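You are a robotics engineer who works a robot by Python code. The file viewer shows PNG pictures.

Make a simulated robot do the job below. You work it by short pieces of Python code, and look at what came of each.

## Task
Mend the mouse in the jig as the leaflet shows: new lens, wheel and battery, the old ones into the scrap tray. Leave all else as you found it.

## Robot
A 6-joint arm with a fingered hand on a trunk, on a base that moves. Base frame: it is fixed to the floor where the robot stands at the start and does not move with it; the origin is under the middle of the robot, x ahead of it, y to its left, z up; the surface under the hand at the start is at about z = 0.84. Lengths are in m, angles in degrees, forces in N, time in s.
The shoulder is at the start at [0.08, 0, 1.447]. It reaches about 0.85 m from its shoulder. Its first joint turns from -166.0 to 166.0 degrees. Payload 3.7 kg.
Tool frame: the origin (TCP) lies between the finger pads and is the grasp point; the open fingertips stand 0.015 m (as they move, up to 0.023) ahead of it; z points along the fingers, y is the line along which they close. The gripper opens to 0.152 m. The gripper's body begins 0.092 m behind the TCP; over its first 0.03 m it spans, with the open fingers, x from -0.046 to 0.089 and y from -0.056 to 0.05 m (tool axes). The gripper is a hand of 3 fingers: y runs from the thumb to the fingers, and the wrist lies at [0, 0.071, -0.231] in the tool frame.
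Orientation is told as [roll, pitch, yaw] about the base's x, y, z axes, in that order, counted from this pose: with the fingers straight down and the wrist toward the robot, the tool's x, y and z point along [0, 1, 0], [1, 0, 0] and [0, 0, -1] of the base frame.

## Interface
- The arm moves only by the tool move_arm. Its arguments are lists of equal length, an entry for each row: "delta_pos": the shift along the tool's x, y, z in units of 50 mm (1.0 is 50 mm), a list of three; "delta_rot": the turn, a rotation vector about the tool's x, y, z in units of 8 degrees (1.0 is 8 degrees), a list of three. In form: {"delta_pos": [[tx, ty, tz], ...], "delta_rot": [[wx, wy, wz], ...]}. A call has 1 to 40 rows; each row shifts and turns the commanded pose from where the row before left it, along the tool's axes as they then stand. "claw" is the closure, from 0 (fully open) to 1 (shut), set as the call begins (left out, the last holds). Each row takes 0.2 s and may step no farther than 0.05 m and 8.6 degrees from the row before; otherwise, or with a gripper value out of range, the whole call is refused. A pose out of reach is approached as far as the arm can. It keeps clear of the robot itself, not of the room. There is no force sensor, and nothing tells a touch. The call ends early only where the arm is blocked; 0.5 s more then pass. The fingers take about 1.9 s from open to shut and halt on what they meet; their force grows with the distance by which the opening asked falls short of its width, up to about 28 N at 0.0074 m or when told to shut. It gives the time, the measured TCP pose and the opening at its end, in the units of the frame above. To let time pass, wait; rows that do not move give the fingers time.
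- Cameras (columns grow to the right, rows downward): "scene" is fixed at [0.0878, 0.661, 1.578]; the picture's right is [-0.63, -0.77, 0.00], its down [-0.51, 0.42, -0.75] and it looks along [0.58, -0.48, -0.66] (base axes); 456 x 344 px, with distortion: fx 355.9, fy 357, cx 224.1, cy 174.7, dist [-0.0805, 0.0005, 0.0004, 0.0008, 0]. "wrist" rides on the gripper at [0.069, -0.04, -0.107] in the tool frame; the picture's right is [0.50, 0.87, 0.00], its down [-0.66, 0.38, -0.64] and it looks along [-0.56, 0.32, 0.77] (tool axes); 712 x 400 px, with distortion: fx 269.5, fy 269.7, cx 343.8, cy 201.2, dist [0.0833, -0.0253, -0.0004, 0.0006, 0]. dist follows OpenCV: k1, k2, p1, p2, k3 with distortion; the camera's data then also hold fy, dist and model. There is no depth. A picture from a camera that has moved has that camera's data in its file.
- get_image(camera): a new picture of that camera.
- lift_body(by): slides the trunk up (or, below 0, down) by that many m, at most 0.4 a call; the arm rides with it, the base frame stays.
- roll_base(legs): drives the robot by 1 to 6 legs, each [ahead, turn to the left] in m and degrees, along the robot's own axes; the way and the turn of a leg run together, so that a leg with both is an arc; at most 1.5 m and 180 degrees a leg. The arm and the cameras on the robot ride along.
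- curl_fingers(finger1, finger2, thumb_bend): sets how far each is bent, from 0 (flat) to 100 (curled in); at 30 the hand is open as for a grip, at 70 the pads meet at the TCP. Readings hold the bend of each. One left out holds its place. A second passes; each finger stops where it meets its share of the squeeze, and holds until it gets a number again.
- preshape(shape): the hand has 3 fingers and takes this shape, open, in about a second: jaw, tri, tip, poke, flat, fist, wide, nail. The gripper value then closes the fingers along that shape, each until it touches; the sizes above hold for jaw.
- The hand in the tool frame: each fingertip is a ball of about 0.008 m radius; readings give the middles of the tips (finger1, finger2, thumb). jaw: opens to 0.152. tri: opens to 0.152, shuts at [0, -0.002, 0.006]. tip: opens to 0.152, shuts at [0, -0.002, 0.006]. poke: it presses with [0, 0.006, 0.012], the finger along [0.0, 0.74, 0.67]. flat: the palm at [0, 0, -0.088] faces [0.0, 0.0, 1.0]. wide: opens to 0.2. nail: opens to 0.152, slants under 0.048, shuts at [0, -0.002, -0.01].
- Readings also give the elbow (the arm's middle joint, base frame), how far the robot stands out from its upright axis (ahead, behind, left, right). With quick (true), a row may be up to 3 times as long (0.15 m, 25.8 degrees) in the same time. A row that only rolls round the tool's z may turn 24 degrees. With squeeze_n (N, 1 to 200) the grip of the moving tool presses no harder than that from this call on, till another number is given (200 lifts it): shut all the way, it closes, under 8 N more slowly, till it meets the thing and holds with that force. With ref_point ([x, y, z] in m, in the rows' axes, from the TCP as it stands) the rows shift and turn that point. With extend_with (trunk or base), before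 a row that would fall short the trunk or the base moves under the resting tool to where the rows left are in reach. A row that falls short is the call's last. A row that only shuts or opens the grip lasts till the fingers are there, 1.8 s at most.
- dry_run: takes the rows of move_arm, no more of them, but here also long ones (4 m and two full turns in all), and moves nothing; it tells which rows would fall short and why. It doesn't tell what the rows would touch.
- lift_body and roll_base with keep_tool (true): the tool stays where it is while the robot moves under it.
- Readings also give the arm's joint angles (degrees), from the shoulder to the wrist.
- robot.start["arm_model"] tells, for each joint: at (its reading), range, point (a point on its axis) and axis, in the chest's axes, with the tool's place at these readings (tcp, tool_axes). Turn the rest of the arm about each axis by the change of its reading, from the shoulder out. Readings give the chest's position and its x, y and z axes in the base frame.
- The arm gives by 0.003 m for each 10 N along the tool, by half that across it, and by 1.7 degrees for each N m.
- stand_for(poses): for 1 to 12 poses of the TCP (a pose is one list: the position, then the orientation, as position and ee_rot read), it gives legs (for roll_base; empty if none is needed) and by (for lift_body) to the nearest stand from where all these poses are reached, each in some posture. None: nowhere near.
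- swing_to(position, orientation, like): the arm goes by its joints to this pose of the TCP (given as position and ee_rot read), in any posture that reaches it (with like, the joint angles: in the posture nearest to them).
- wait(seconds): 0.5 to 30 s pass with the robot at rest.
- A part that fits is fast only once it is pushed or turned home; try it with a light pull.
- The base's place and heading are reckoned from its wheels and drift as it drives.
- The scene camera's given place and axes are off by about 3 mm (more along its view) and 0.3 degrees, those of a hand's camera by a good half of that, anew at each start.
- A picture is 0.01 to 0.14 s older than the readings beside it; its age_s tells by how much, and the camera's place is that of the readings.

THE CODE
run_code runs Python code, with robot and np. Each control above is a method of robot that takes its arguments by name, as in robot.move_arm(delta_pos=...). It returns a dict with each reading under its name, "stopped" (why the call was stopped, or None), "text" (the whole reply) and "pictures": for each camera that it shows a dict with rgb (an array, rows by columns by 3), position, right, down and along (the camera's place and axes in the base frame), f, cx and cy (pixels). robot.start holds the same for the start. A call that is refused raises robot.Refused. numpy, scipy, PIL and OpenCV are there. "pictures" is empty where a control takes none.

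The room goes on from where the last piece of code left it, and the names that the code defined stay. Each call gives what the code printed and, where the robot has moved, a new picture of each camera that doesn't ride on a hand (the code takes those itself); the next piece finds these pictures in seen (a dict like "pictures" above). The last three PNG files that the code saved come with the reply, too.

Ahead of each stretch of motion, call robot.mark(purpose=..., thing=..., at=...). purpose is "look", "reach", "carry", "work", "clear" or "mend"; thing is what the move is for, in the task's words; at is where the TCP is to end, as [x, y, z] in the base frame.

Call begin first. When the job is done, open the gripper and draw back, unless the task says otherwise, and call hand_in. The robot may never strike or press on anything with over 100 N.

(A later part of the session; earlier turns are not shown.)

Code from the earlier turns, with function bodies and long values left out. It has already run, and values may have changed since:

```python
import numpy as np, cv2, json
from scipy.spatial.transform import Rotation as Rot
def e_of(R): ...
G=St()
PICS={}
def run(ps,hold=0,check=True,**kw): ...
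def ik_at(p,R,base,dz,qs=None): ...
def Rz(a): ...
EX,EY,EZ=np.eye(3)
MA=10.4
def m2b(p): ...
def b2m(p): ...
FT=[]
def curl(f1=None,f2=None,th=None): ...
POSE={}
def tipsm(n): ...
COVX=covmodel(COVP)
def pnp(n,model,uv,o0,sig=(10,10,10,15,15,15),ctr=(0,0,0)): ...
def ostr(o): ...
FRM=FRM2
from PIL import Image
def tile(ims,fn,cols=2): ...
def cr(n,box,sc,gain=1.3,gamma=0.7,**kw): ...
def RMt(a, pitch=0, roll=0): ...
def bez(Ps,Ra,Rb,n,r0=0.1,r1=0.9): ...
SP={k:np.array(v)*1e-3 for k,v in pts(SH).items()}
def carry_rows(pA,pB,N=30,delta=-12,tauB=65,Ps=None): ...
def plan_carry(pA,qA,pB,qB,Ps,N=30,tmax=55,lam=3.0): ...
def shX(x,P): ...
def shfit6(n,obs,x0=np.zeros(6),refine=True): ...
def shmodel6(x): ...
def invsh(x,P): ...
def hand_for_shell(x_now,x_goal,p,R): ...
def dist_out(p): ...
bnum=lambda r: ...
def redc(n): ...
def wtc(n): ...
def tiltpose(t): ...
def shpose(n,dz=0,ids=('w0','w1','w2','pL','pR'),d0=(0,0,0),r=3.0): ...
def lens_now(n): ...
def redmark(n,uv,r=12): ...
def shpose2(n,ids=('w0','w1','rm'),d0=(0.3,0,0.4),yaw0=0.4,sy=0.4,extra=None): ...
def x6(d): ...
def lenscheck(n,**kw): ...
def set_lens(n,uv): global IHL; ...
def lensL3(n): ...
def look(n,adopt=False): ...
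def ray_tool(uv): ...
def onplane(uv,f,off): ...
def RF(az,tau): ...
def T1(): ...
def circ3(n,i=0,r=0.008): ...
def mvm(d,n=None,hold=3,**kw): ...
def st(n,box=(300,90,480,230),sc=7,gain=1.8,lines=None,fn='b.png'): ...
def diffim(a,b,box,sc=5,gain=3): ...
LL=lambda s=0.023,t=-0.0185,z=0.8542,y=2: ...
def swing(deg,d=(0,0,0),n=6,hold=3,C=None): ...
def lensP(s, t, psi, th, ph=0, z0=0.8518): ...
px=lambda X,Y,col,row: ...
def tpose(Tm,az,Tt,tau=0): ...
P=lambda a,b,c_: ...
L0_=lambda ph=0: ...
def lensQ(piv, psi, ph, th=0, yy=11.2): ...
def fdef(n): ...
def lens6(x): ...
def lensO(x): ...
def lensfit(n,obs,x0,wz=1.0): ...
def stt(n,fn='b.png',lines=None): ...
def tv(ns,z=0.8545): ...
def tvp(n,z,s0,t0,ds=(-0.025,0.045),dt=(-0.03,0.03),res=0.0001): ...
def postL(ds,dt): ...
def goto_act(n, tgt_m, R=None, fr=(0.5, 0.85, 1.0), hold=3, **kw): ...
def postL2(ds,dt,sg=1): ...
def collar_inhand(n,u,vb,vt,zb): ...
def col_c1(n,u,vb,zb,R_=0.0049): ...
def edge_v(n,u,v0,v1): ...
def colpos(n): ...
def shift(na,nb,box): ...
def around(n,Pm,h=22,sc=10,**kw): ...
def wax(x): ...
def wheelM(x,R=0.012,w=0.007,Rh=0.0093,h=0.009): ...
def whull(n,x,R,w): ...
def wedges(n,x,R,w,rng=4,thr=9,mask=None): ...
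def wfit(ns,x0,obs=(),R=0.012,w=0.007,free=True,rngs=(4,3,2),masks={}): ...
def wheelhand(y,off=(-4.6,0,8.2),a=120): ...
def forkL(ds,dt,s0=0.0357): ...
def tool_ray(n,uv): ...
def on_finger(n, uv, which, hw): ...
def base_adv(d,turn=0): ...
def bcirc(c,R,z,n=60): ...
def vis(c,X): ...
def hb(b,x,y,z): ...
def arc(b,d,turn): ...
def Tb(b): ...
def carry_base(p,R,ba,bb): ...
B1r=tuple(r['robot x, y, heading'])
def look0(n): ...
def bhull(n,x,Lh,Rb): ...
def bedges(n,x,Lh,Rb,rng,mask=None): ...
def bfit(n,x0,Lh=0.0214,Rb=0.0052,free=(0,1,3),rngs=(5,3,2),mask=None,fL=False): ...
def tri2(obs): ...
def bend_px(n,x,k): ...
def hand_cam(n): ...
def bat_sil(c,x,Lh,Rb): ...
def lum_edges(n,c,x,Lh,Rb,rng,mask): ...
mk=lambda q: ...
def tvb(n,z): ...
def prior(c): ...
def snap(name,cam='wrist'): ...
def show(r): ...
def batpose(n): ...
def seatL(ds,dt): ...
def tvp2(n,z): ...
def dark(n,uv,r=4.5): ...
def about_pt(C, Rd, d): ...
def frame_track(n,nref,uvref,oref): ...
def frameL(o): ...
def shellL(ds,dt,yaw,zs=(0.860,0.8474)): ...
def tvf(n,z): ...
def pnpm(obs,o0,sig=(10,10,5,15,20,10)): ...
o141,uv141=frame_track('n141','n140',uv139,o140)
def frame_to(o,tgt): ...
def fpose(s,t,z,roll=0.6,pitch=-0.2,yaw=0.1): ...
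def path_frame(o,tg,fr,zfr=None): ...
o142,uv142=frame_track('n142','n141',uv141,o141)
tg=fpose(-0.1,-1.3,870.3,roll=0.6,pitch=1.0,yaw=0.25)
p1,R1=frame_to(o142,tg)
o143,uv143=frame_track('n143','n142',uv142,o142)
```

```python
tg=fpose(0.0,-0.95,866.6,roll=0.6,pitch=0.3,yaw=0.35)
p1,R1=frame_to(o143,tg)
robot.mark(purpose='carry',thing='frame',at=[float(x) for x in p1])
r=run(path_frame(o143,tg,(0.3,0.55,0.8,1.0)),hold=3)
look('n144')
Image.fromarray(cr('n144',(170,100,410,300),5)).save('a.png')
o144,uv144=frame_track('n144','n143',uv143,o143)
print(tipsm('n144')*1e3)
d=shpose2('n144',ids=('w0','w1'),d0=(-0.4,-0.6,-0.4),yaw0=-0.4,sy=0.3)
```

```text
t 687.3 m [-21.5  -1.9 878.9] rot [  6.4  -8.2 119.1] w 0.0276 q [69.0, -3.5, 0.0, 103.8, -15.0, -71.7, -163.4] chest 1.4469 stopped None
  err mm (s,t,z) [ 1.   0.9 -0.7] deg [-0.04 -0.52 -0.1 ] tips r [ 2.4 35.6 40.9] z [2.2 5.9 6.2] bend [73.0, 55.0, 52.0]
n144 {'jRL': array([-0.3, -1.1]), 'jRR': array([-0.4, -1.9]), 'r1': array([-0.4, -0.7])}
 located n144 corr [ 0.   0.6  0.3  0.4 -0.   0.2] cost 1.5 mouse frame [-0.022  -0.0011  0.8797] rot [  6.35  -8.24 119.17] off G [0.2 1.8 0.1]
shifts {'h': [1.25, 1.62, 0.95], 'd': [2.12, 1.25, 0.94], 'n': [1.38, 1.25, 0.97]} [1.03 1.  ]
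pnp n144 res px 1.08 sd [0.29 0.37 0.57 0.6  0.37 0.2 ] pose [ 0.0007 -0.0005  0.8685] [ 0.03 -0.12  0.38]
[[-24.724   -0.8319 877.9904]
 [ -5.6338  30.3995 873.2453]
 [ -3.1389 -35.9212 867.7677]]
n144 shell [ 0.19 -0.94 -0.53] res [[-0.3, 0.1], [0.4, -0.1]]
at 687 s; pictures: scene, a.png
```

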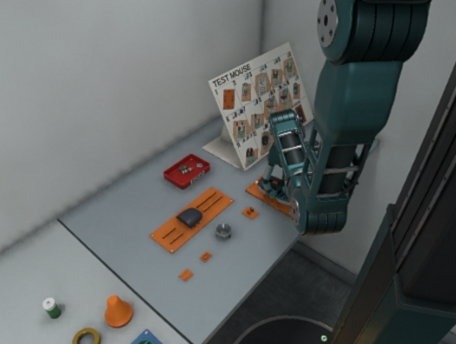

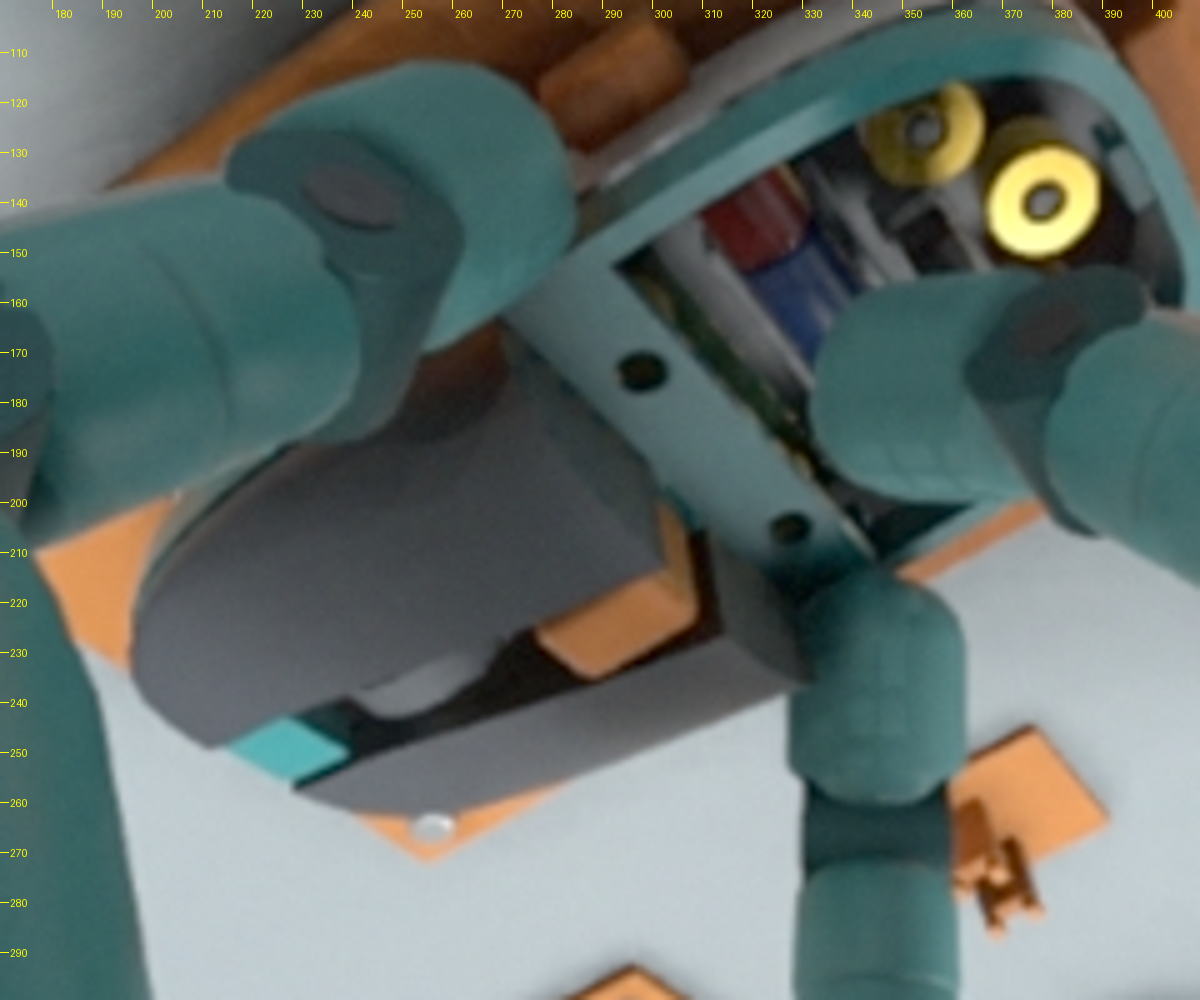

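```python
print(np.array(COVX).shape)
X=np.array(COVX).reshape(-1,3)
print(X.min(0),X.max(0))
m=X[:,0]>X[:,0].max()-0.002
print((X[m][np.argsort(X[m][:,1])]*1e3).round(1))
for k in ('o134','o135','o136','o137','oF2'):
    if k in globals(): print(k,ostr(globals()[k]))
```

```text
(1107, 3)
[-0.059  -0.0284  0.    ] [0.0006 0.0284 0.0169]
[[  0.6 -28.4   0. ]
 [  0.6 -28.3   3.1]
 [  0.6 -28.1   4.9]
 [  0.6 -27.6   6.5]
 [  0.6 -27.    7.8]
 [  0.6 -26.3   9. ]
 [  0.6 -25.3  10.1]
 [  0.6 -24.2  11.1]
 [  0.6 -23.   11.9]
 [  0.6 -21.6  12.7]
 [  0.6 -20.1  13.3]
 [  0.6 -18.5  13.9]
 [  0.6 -16.7  14.4]
 [  0.6 -14.9  14.8]
 [  0.6 -12.9  15. ]
 [  0.6 -10.9  15.3]
 [  0.6  -8.8  15.4]
 [  0.6  -6.6  15.5]
 [  0.6  -4.4  15.6]
 [  0.6  -2.2  15.6]
 [  0.6   0.   15.6]
 [  0.6   2.2  15.6]
 [  0.6   4.4  15.6]
 [  0.6   6.6  15.5]
 [  0.6   8.8  15.4]
 [  0.6  10.9  15.3]
 [  0.6  12.9  15. ]
 [  0.6  14.9  14.8]
 [  0.6  16.7  14.4]
 [  0.6  18.5  13.9]
 [  0.6  20.1  13.3]
 [  0.6  21.6  12.7]
 [  0.6  23.   11.9]
 [  0.6  24.2  11.1]
 [  0.6  25.3  10.1]
 [  0.6  26.3   9. ]
 [  0.6  27.    7.8]
 [  0.6  27.6   6.5]
 [  0.6  28.1   4.9]
 [  0.6  28.3   3.1]
 [  0.6  28.4   0. ]]
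o134 (array([-0.0002, -0.0002,  0.8685]), array([ 1.14, -0.22,  0.02]))
o135 (array([-0.0005,  0.0009,  0.8675]), array([-2.29, -1.38,  0.09]))
o137 (array([-0.0023, -0.0031,  0.867 ]), array([-3.16,  1.39,  0.37]))
oF2 (array([0.0002, 0.0003, 0.8664]), array([ 0.59, -0.22,  0.22]))
at 687 s; pictures: none, as the robot has not moved
```

```python
print(PICS['n144']['tips'])
FTa=np.array([f[1:] for f in FT if 60<=f[1]<=72]);print(FTa[np.argsort(FTa[:,0])][::max(1,len(FTa)//25)])
Rp=RMt(120,8,0)
tl=np.array([[-0.0139,0.008,0.006],[0,-0.016,0.006]])
pT=m2b([0.011,-0.0007,0.898])-Rp@tl.mean(0)
print(b2m(pT),b2m(pT+tl@Rp.T),ik_at(pT,Rp,B1r,0))
robot.mark(purpose='clear',thing='frame',at=[float(x) for x in G.p])
r=curl(70,51,50.5)
look('n145')
Image.fromarray(cr('n145',(170,100,410,300),5)).save('a.png')
o145,uv145=frame_track('n145','n144',uv144,o144)
```

```text
[[ 0.002   0.0013  0.0022]
 [-0.0305  0.0184  0.0059]
 [-0.0002 -0.0409  0.0062]]
[[60.      0.0265  0.0068]
 [61.      0.0253  0.0063]
 [61.      0.0253  0.0075]
 [62.      0.0219  0.0081]
 [62.      0.024   0.0066]
 [62.      0.0234  0.0061]
 [63.      0.0231  0.0047]
 [63.      0.0211  0.0061]
 [64.      0.0206  0.0066]
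 [64.      0.0184  0.0061]
 [64.      0.0206  0.0066]
 [65.      0.0182  0.005 ]
 [65.      0.0163  0.006 ]
 [65.      0.0194  0.0065]
 [65.      0.0167  0.0061]
 [66.      0.0157  0.0075]
 [66.      0.0157  0.0075]
 [66.      0.0143  0.0083]
 [66.      0.0162  0.0064]
 [66.      0.0164  0.0059]
 [67.      0.014   0.0065]
 [67.      0.014   0.0081]
 [68.      0.0112  0.0065]
 [69.      0.0093  0.0068]
 [69.      0.0102  0.006 ]
 [69.      0.0085  0.0066]
 [70.      0.0075  0.0051]
 [71.      0.0082  0.0038]]
[ 0.0039 -0.0007  0.9051] [[ 0.011   0.0132  0.898 ]
 [ 0.011  -0.0146  0.898 ]] (array([  63.5932,   -2.6265,    0.    ,  107.4945,  -18.9364,  -73.4701, -159.8883]), np.float64(3.222513732003002e-13))
t 688.4 m [-21.5  -0.5 878.5] rot [  6.5  -8.2 119. ] w 0.0357 q [68.8, -3.5, 0.0, 103.7, -15.3, -71.6, -163.2] chest 1.4479 stopped None
  err mm (s,t,z) [ 1.1  2.3 -1.1] deg [-0.09 -0.43 -0.18] tips r [ 7.6 44.7 46.7] z [7.2 6.4 5.4] bend [70.0, 51.0, 50.0]
[(70.0, np.float64(0.0076), 0.0072), (51.0, np.float64(0.0447), 0.0064), (50.0, np.float64(0.0467), 0.0054)]
n145 {'jFL': array([ 1. , -0.9]), 'jRR': array([ 1.1, -0.1]), 'r1': array([ 0.2, -0.5])}
 located n145 corr [ 0.5 -0.2  0.4  0.2 -0.6  0.7] cost 3.0 mouse frame [-0.0215 -0.0012  0.8791] rot [  6.47  -8.25 119.08] off G [ 0.8  1.8 -0.5]
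shifts {'h': [3.62, -1.12, 0.95], 'd': [1.62, -0.88, 0.98], 'n': [1.75, -2.88, 0.97]} [ 3.12 -0.66]
pnp n145 res px 1.4000000000000001 sd [0.23 0.33 0.5  0.51 0.35 0.22] pose [-0.0007 -0.0009  0.869 ] [-0.49  1.8  -0.1 ]
at 689 s; pictures: scene, a.png
```

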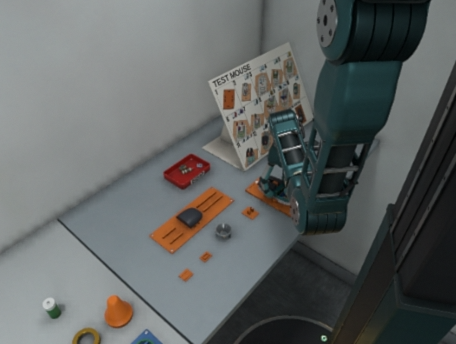

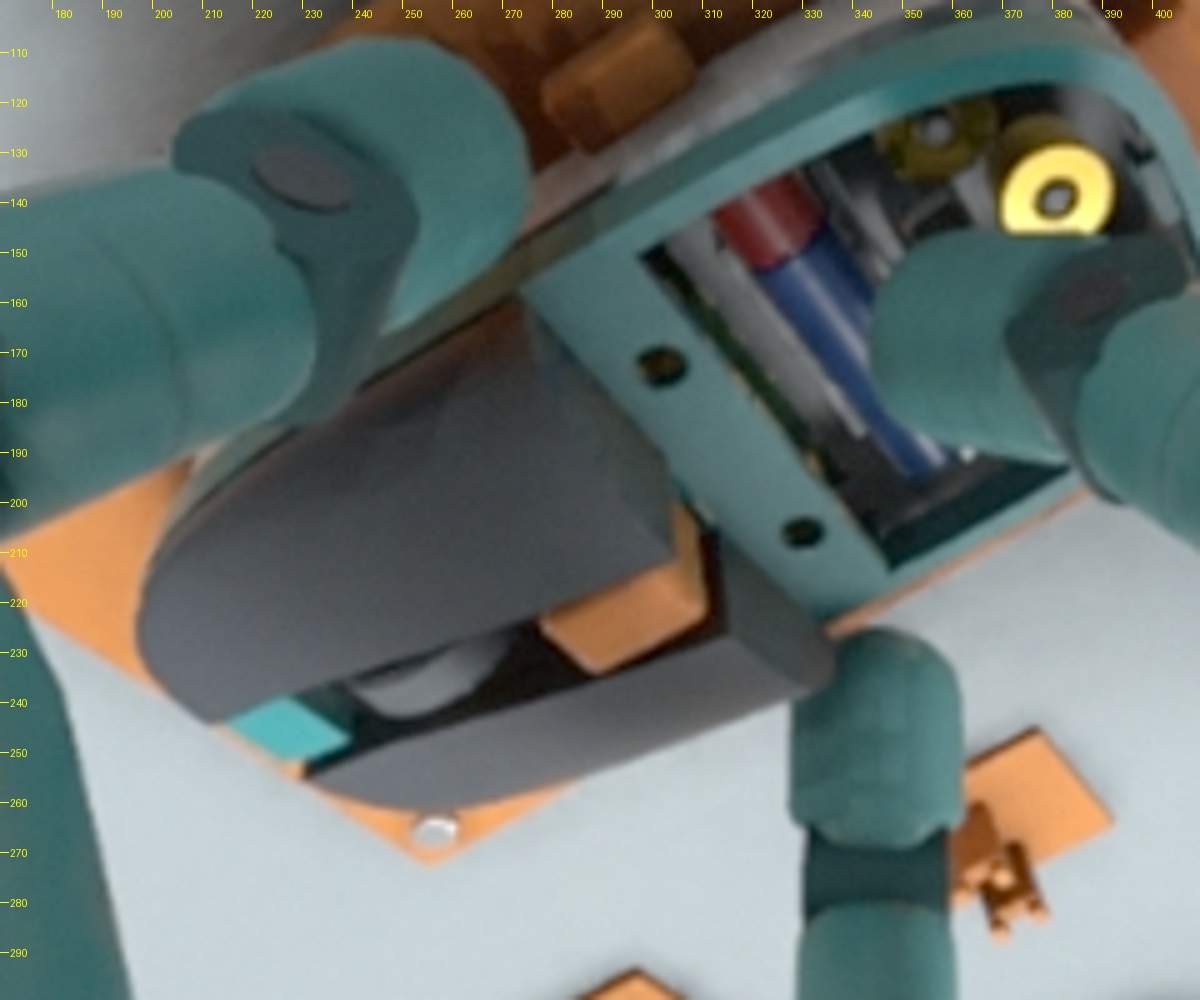

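```python
d=shpose2('n145',ids=('w0','w1'),d0=(-0.4,-0.6,-0.4),yaw0=-0.4,sy=0.3)
tile([cr(k,(340,90,440,190),7) for k in ['n143','n144','n145','F2']],'a.png')
Image.fromarray(cr('n145',(170,80,440,300),5,lines=frameL(o145)+shellL(*d))).save('b.png')
```

```text
n145 shell [-0.48 -0.73 -0.42] res [[-0.0, 0.0], [0.0, -0.0]]
at 689 s; pictures: a.png, b.png
```

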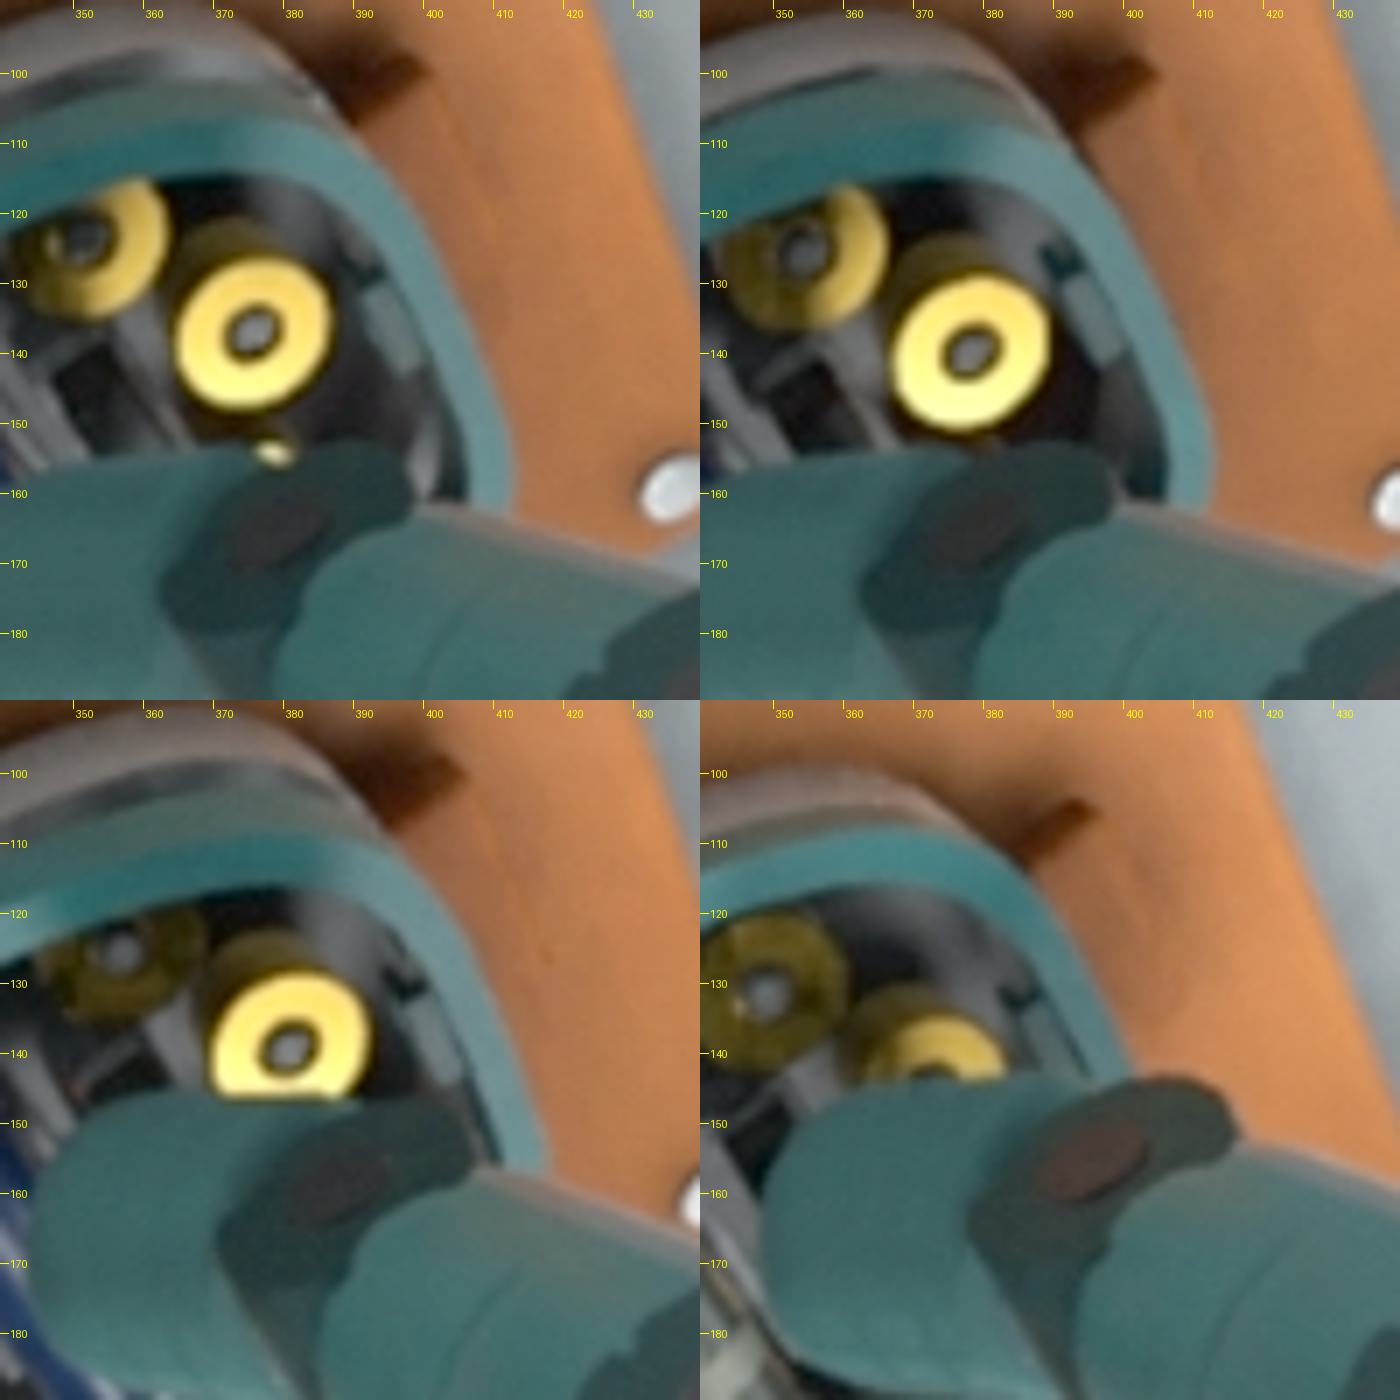

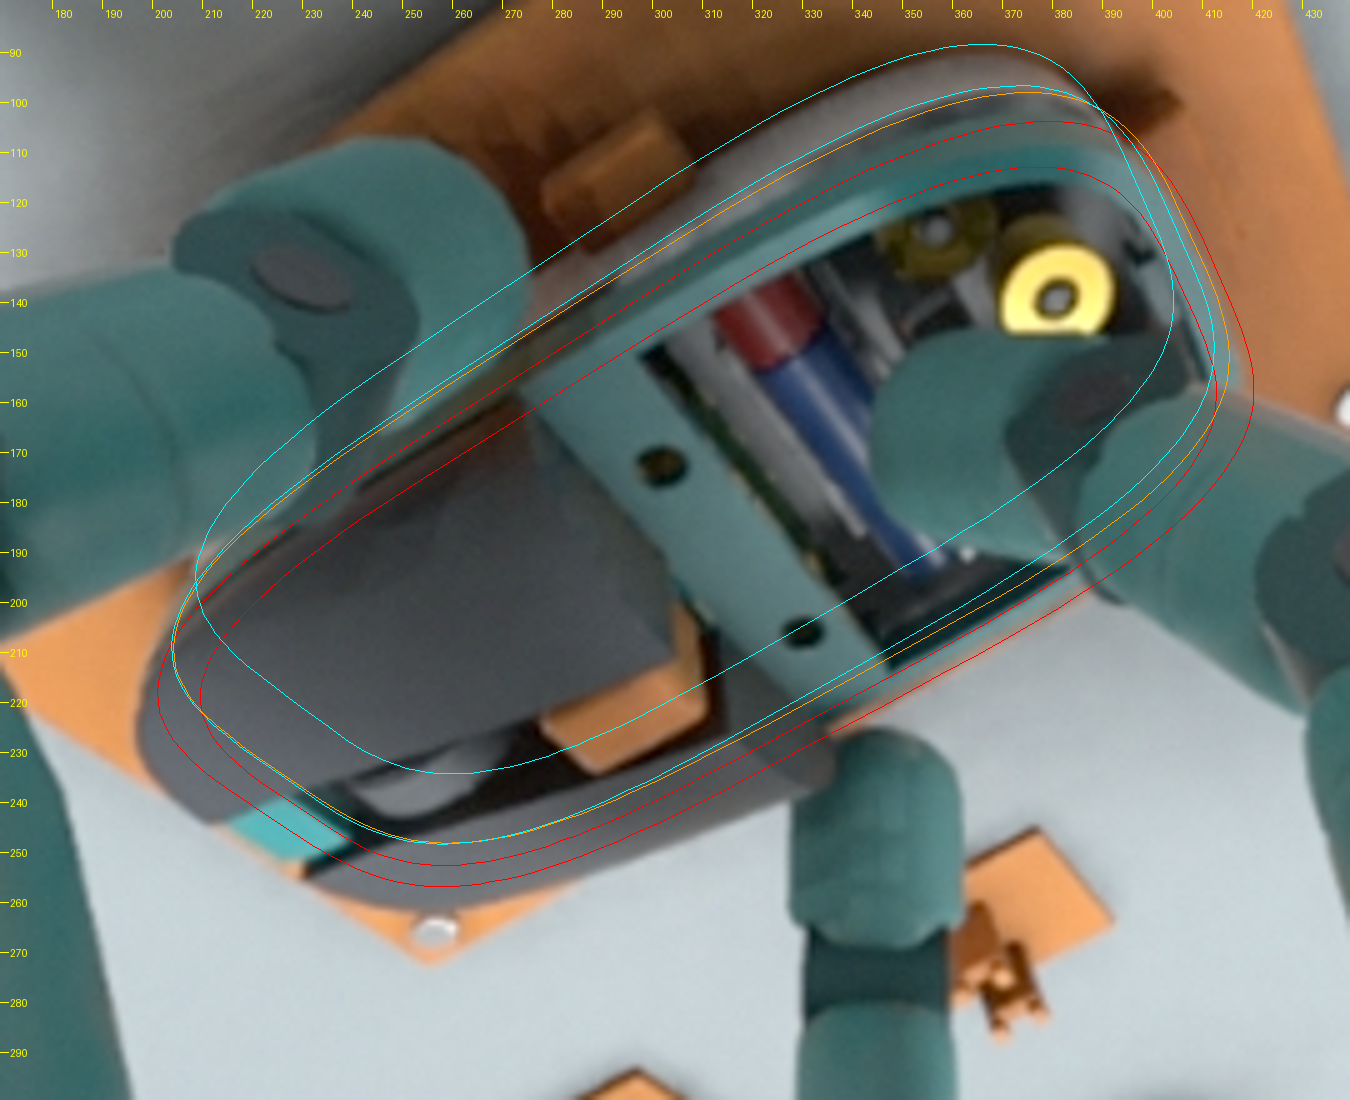

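```python
Rp=RMt(119.5,5,0)
T1=PICS['n145']['tips'][0]
off=POSE['n145'][0]-G.p   # located minus commanded
print(off@Rz(MA)*1e3)
pT=m2b([-0.0085,-0.0008,0.8815])-Rp@T1
print(b2m(pT),b2m(pT+PICS['n145']['tips']@Rp.T)*1e3)
pc=pT-np.array([0.3,1.2,-0.5])@Rz(MA).T*1e-3
robot.mark(purpose='reach',thing='frame',at=[float(x) for x in pT])
r=run(bez([G.p,G.p+EZ*0.012,pc+EZ*0.004,pc],G.R,Rp,6,0.15,0.9),hold=3)
look('n146')
print(tipsm('n146')*1e3)
Image.fromarray(cr('n146',(200,90,470,310),4)).save('a.png')
```

```text
[ 1.093   1.6439 -0.4903]
[-0.0003 -0.0004  0.888 ] [[ -8.5     -0.8    881.5   ]
 [ 22.39    37.7298 879.6005]
 [ 22.0426 -41.1056 880.6347]]
t 690.7 m [ -0.9  -0.2 886.9] rot [  4.1  -2.2 119.3] w 0.0361 q [66.0, -5.5, 0.0, 106.5, -17.1, -66.9, -158.6] chest 1.4478 stopped None
  err mm (s,t,z) [-0.3  1.4 -1.6] deg [-0.1  -0.35 -0.08] tips r [ 8.4 44.7 46.7] z [6.1 6.4 5.4] bend [70.0, 51.0, 49.0]
n146 {'jFL': array([ 1.4, -0.8]), 'jRL': array([ 1.5, -1.1]), 'r1': array([ 0.7, -0.6])}
 located n146 corr [ 0.9  0.2  0.2  0.1 -0.1 -0.3] cost 3.6 mouse frame [-0.001   0.0002  0.8869] rot [  4.08  -2.22 119.33] off G [-0.7  1.7 -1.6]
[[ -9.8334   0.7229 881.5156]
 [ 21.7959  38.257  878.6027]
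 [ 21.3271 -40.5764 879.7311]]
at 691 s; pictures: scene, a.png
```

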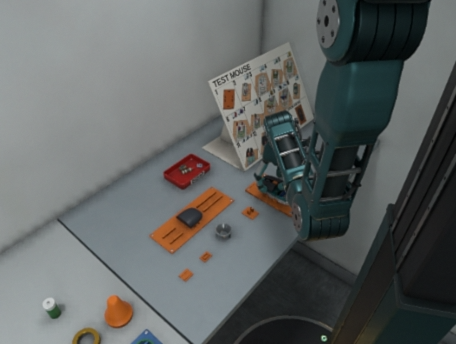

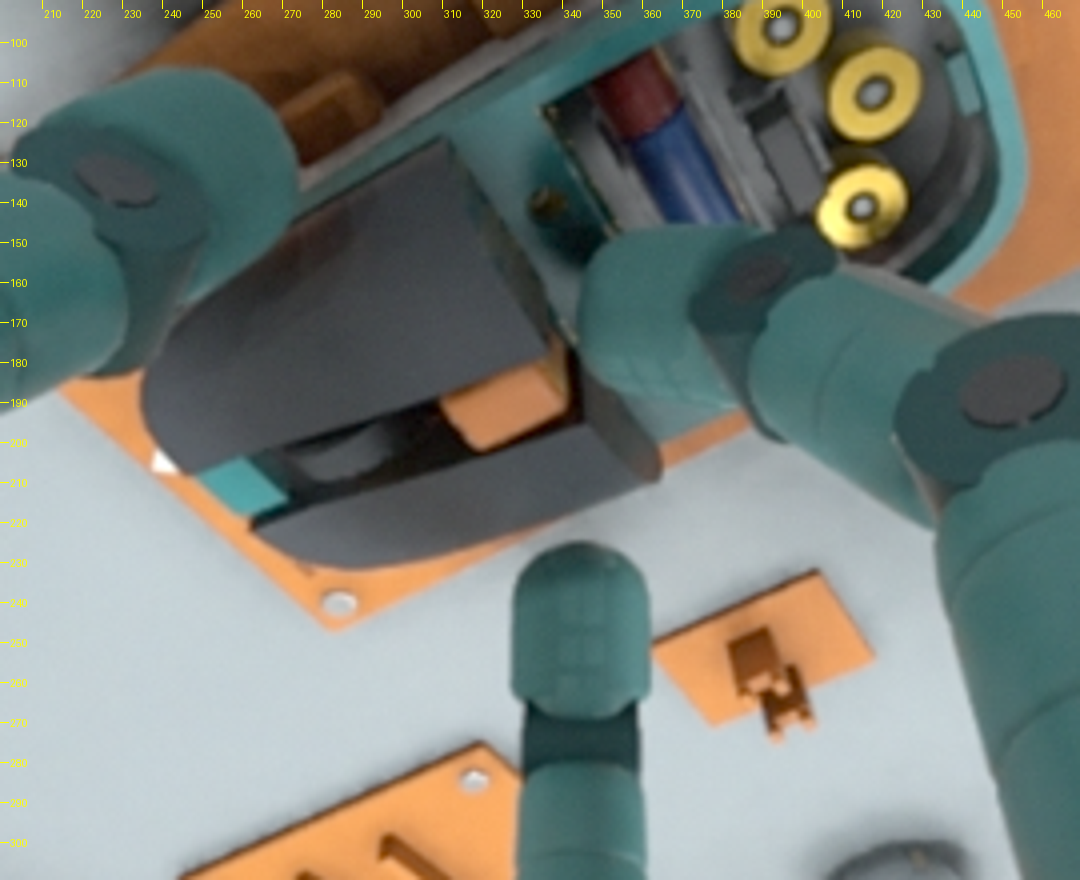

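```python
robot.mark(purpose='work',thing='frame',at=[float(x) for x in P(1,-1.2,-9)])
r=run([(P(0.8,-1.0,-1.5),G.R),(P(1,-1.2,-3),G.R),(P(1,-1.2,-4.5),G.R),(P(1,-1.2,-6),G.R),(P(1,-1.2,-7.5),G.R),(P(1,-1.2,-9),G.R)],hold=3)
look('n147')
print(tipsm('n147')*1e3)
Image.fromarray(cr('n147',(200,70,470,290),5)).save('a.png')
```

```text
t 692.6 m [ -0.3  -1.4 884.6] rot [  4.3  -1.9 119.3] w 0.0362 q [65.9, -5.1, 0.0, 105.1, -17.6, -65.9, -158.2] chest 1.4466 stopped None
  err mm (s,t,z) [-0.7  1.4  5.1] deg [-0.46 -0.32 -0.07] tips r [ 8.4 44.7 46.7] z [6.1 6.4 5.4] bend [70.0, 51.0, 49.0]
n147 {'jFL': array([ 1.3, -0.3]), 'jRL': array([ 1.8, -0.5]), 'r1': array([0.8, 0. ])}
 located n147 corr [ 0.9 -0.  -0.1 -0.3 -0.2 -0.2] cost 2.8 mouse frame [ 0.0001 -0.0018  0.8834] rot [  4.29  -1.95 119.29] off G [-0.4  1.   3.9]
[[ -8.6923  -1.2554 878.0152]
 [ 22.9576  36.241  874.8517]
 [ 22.4411 -42.5839 876.4497]]
at 693 s; pictures: scene, a.png
```

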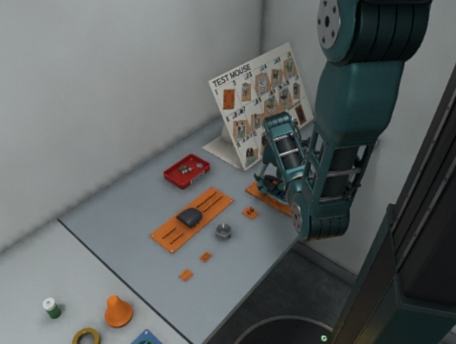

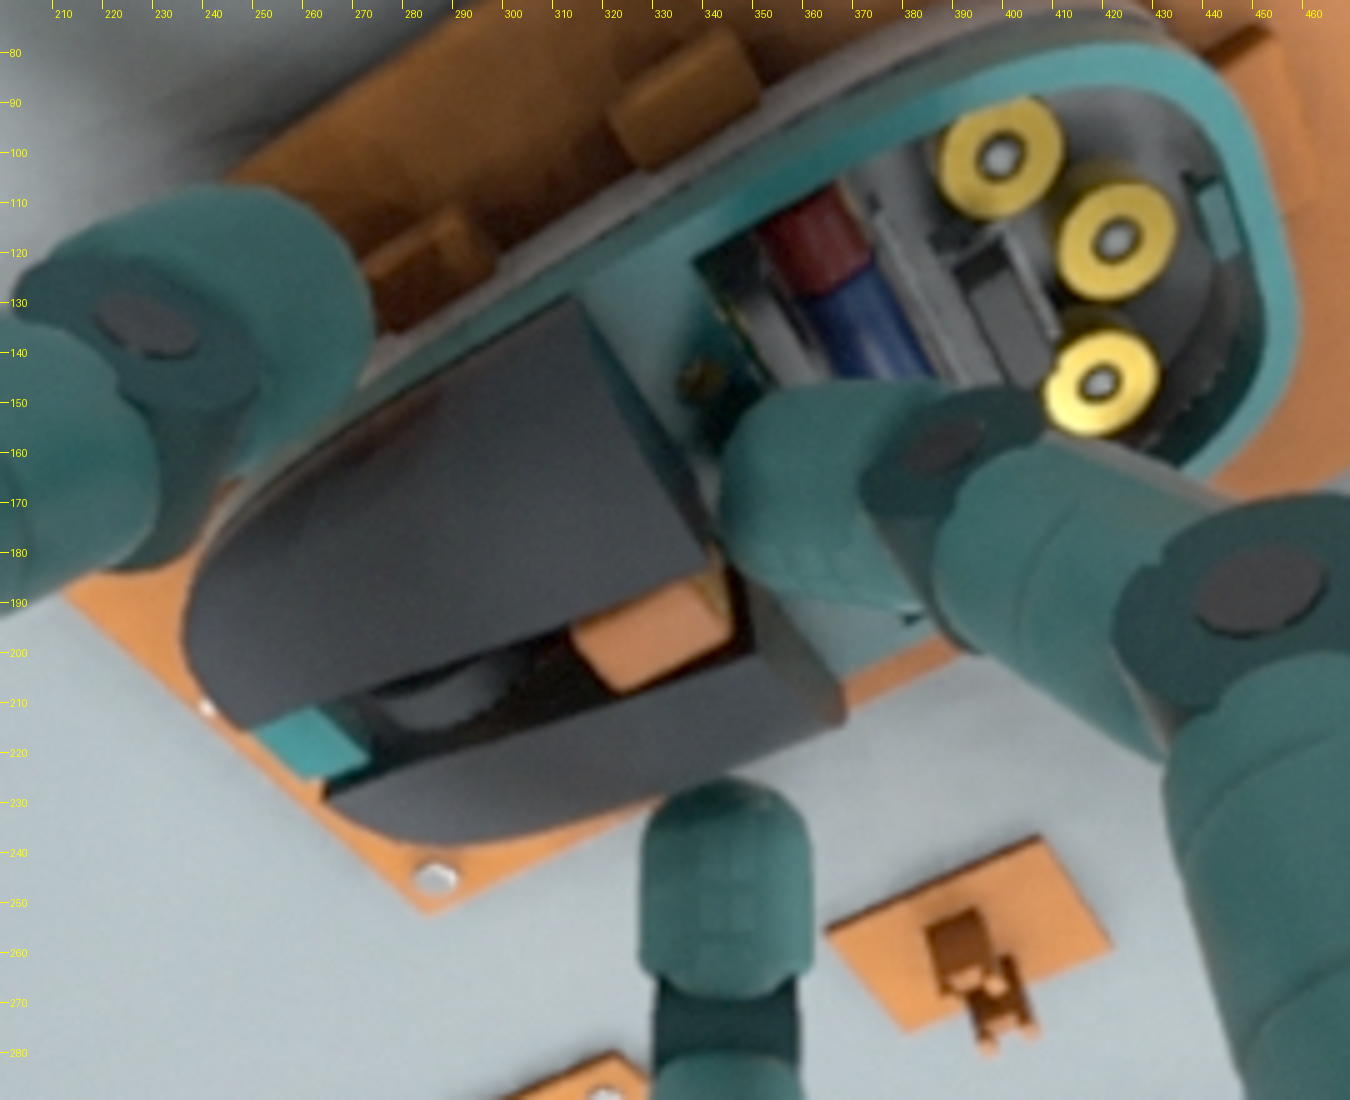

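```python
uv147=dict(hR=dark('n147',(339.5,145.5)),cR=(338,122),dFR=(313.3,196),dFL=(324,208.2),nRR=(262.5,210.8),nRL=(273.3,221.5),nFR=(249,216),nFL=(260,225.7))
print(uv147)
o147=pnp('n147',FRM,uv147,o145,sig=(10,10,5,15,20,10))
d=shpose2('n147',ids=('w0','w1','w2'),d0=(-0.4,-0.6,-0.4),yaw0=-0.4,sy=0.5)
print(SP)
tile([cr(k,(370,60,480,180),7) for k in ['n146','n147']]+[cr(k,(230,90,340,200),7,gain=2) for k in ['n146','n147']],'a.png')
for k in ['F0','F1','F2','F6','E5','E4']: print(k,(b2m(POSE[k][0])*1e3).round(1),(e_of(POSE[k][1])-[0,0,MA]).round(1))
```

```text
{'hR': array([339.831, 146.779]), 'cR': (338, 122), 'dFR': (313.3, 196), 'dFL': (324, 208.2), 'nRR': (262.5, 210.8), 'nRL': (273.3, 221.5), 'nFR': (249, 216), 'nFL': (260, 225.7)}
pnp n147 res px 1.32 sd [0.31 0.41 0.75 1.16 0.54 0.26] pose [ 0.     -0.0006  0.8679] [-3.9  -1.13 -1.04]
n147 shell [-0.13 -0.69 -0.23] res [[-0.0, -0.0], [0.1, 0.1], [-0.1, -0.1]]
{'w0': array([-0.0399, -0.014 ,  0.8592]), 'w1': array([-0.0469,  0.    ,  0.8592]), 'w2': array([-0.0399,  0.014 ,  0.8592]), 'FR': array([-0.0146, -0.0147,  0.8571]), 'FL': array([-0.0146,  0.0147,  0.8571]), 'RR': array([-0.0274, -0.0147,  0.8571]), 'RL': array([-0.0274,  0.0147,  0.8571]), 'pR': array([-0.0029, -0.0141,  0.8622]), 'pL': array([-0.0029,  0.0141,  0.8622]), 'hR': array([-0.0029, -0.0141,  0.8557]), 'hL': array([-0.0029,  0.0141,  0.8557]), 'bL': array([-0.0029,  0.0141,  0.8518]), 'lRR': array([ 0.0008, -0.0068,  0.8542]), 'qRR': array([-0.0007, -0.0084,  0.8534]), 'bRR': array([-0.0007, -0.0084,  0.8518]), 'lFR': array([ 0.0167, -0.0068,  0.8542]), 'qFR': array([ 0.0185, -0.0084,  0.8534]), 'bFR': array([ 0.0185, -0.0084,  0.8518]), 'lFL': array([0.0167, 0.0068, 0.8542]), 'qFL': array([0.0185, 0.0084, 0.8534]), 'bFL': array([0.0185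, 0.0084, 0.8518]), 'lRL': array([0.0008, 0.0068, 0.8542]), 'qRL': array([-0.0007,  0.0084,  0.8534]), 'bRL': array([-0.0007,  0.0084,  0.8518]), 'lc': array([0.0087, 0.    , 0.8545]), 'rm': array([-0.0211, -0.0176,  0.8518])}
F0 [-21.8  12.5 904.9] [ 0.2  0.  90. ]
F1 [-23.9  -0.1 894.6] [  6.3  -3.7 119.9]
F2 [-24.5   0.4 877.8] [ 12.1  -6.8 119.2]
F6 [-24.2  -0.1 878.7] [ 12.8  -8.8 119.1]
E5 [134.5 255.  886.7] [-16.5 -16.7 145.8]
E4 [136.7 252.9 869.1] [-16.6 -16.  145.7]
at 693 s; pictures: a.png
```

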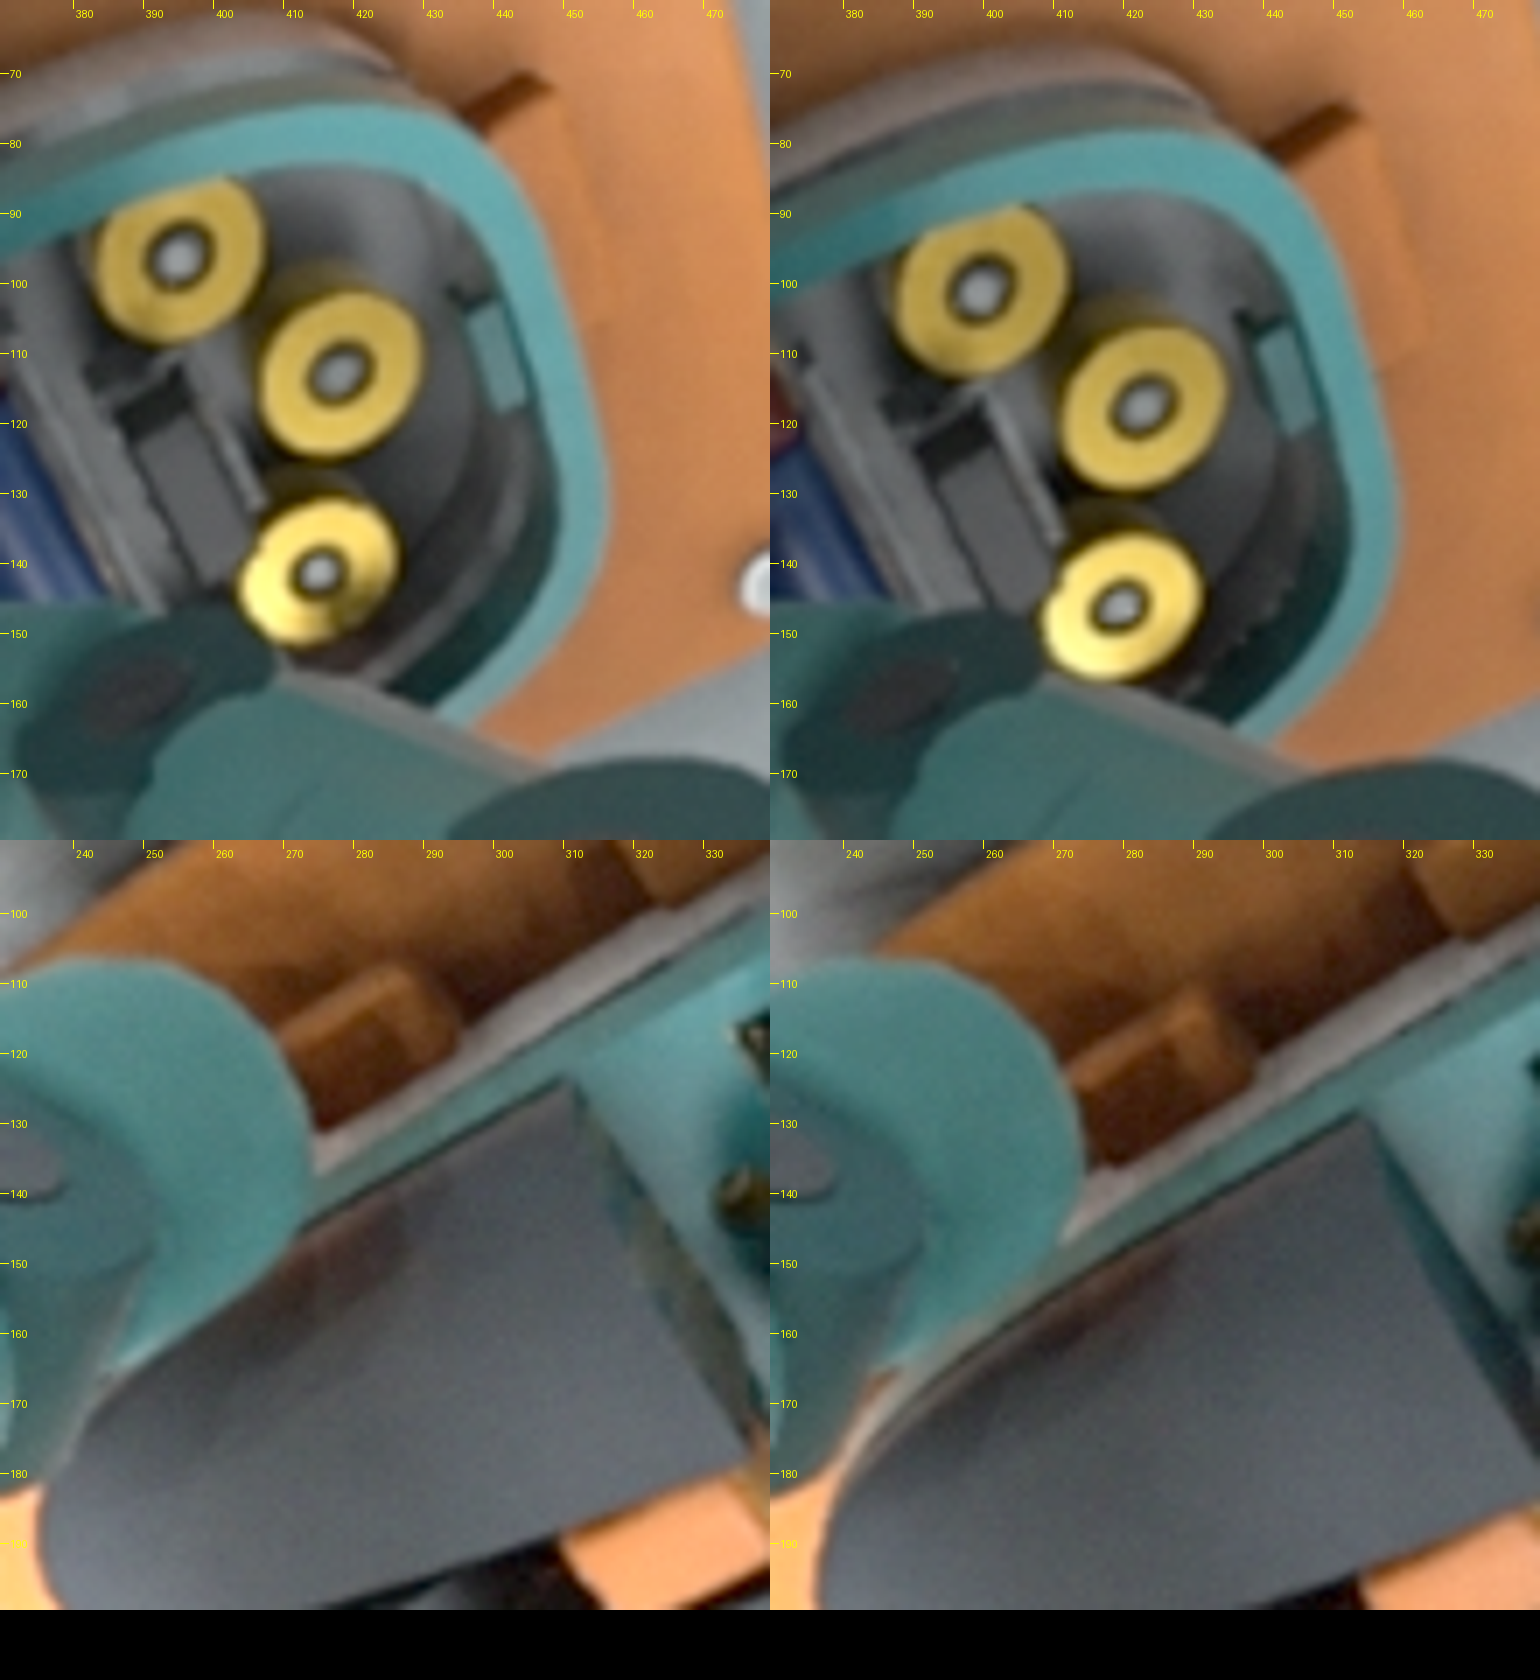

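```python
for k in ['F7','F8','F9','G0','G1','G2','G5','H0','H1','H2','H3','H4','H5','H6','H7','H8','H9','I0','I1','I2','I3','I4','I5','J0','J1','K0','K1','K2']+['n%d'%i for i in range(100,130)]:
    if k in POSE: print(k,(b2m(POSE[k][0])*1e3).round(0),(e_of(POSE[k][1])-[0,0,MA]).round(0),end=' | ')
```

```text
F7 [-25.   0. 885.] [ 13.  -9. 119.] | F8 [-25.  -0. 911.] [ 13.  -9. 119.] | F9 [-25.  -0. 911.] [ 13.  -9. 119.] | G0 [ 81. 147. 879.] [ 12.  -8. 122.] | G1 [ 81. 147. 869.] [ 12.  -8. 122.] | G2 [ 90. 147. 872.] [ 17. -10. 121.] | G5 [ 88. 148. 888.] [ 12.  -7. 122.] | H0 [ 29.  -1. 905.] [ 0. -0. 90.] | H1 [ 38. -10. 889.] [ 3. -0. 90.] | H2 [ 37. -10. 877.] [ 3. -0. 90.] | H3 [ 39.  -9. 878.] [ 3.  0. 90.] | H4 [ 38.  -9. 879.] [ 3.  0. 90.] | H5 [ 39. -10. 880.] [ 6. -0. 90.] | H6 [ 39. -10. 885.] [ 6. -0. 90.] | H7 [ 39. -10. 885.] [ 6. -0. 90.] | H8 [ 39. -10. 885.] [ 6. -0. 90.] | H9 [ 37. -12. 878.] [ 5.  0. 90.] | I0 [ 38. -11. 882.] [ 5.  0. 90.] | I1 [ 38. -11. 885.] [ 5. -0. 90.] | I2 [ 37. -12. 890.] [ 5.  0. 90.] | I3 [ 40.  -9. 884.] [ 5. -0. 95.] | I4 [ 40. -10. 889.] [ 5. -0. 95.] | I5 [ 40. -10. 888.] [ 5. -0. 95.] | J0 [ 40. -10. 888.] [ 5. -0. 95.] | J1 [ 38.  -5. 888.] [ 0.  0. 90.] | K0 [ -1.   9. 890.] [  6.  10. 101.] | K1 [ -1.   9. 890.] [  6.  10. 101.] | K2 [ -1.   9. 889.] [  6.  10. 101.] | n100 [ -2. -15. 860.] [-0. -0. 52.] | n101 [ -3. -15. 861.] [-0. -0. 52.] | n102 [ -4. -15. 863.] [-0. -0. 52.] | n103 [ 11. 112. 883.] [  3.   5. 130.] | n104 [ 13. 111. 867.] [  3.   5. 130.] | n105 [ 13. 110. 867.] [  3.   5. 130.] | n106 [ 12. 111. 875.] [  3.   5. 130.] | n107 [ 32.  -0. 888.] [ -0.  -0. 120.] | n108 [ 31.   0. 878.] [ -0.  -0. 120.] | n109 [ 31.  -1. 873.] [ -0.  -0. 120.] | n110 [ 31.  -0. 871.] [ -0.  -0. 120.] | n111 [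 31.  -1. 871.] [ -0.  -0. 120.] | n112 [112. 396. 936.] [-11.   6. 133.] | n113 [274. 337. 937.] [-11.   6. 119.] | n114 [364. 406. 870.] [-11.   6. 119.] | n115 [375. 404. 851.] [-10.   7. 123.] | n116 [374. 404. 844.] [-10.   7. 123.] | n117 [375. 404. 842.] [-10.   7. 123.] | n118 [367. 401. 860.] [-10.   7. 123.] | n119 [283. 314. 922.] [ -9.   5. 121.] | n120 [-16.   1. 883.] [  1.  -1. 119.] | n121 [-16.  -2. 867.] [  2.  -2. 119.] | n122 [-17.  -3. 864.] [  2.  -2. 119.] | n123 [-18.  -3. 865.] [  2.  -2. 119.] | n124 [-18.  -3. 865.] [  2.  -2. 119.] | n125 [-13.  -0. 888.] [  6.  -4. 119.] | n126 [-13.  -0. 888.] [  6.  -4. 119.] | n127 [-11.  -2. 876.] [  6.  -4. 119.] | n128 [ 87. 149. 886.] [ 11.  -7. 122.] | n129 [ 86. 146. 867.] [ 11.  -7. 122.] |
at 693 s; pictures: none, as the robot has not moved
```

```python
Image.fromarray(np.vstack([cr('H0',(190,60,470,320),4),cr('J1',(200,0,480,260),4)])).save('a.png')
Image.fromarray(np.vstack([cr('n125',(200,70,460,270),5),cr('n107',(290,20,550,220),5)])).save('b.png')
```

```text
at 693 s; pictures: b.png
```

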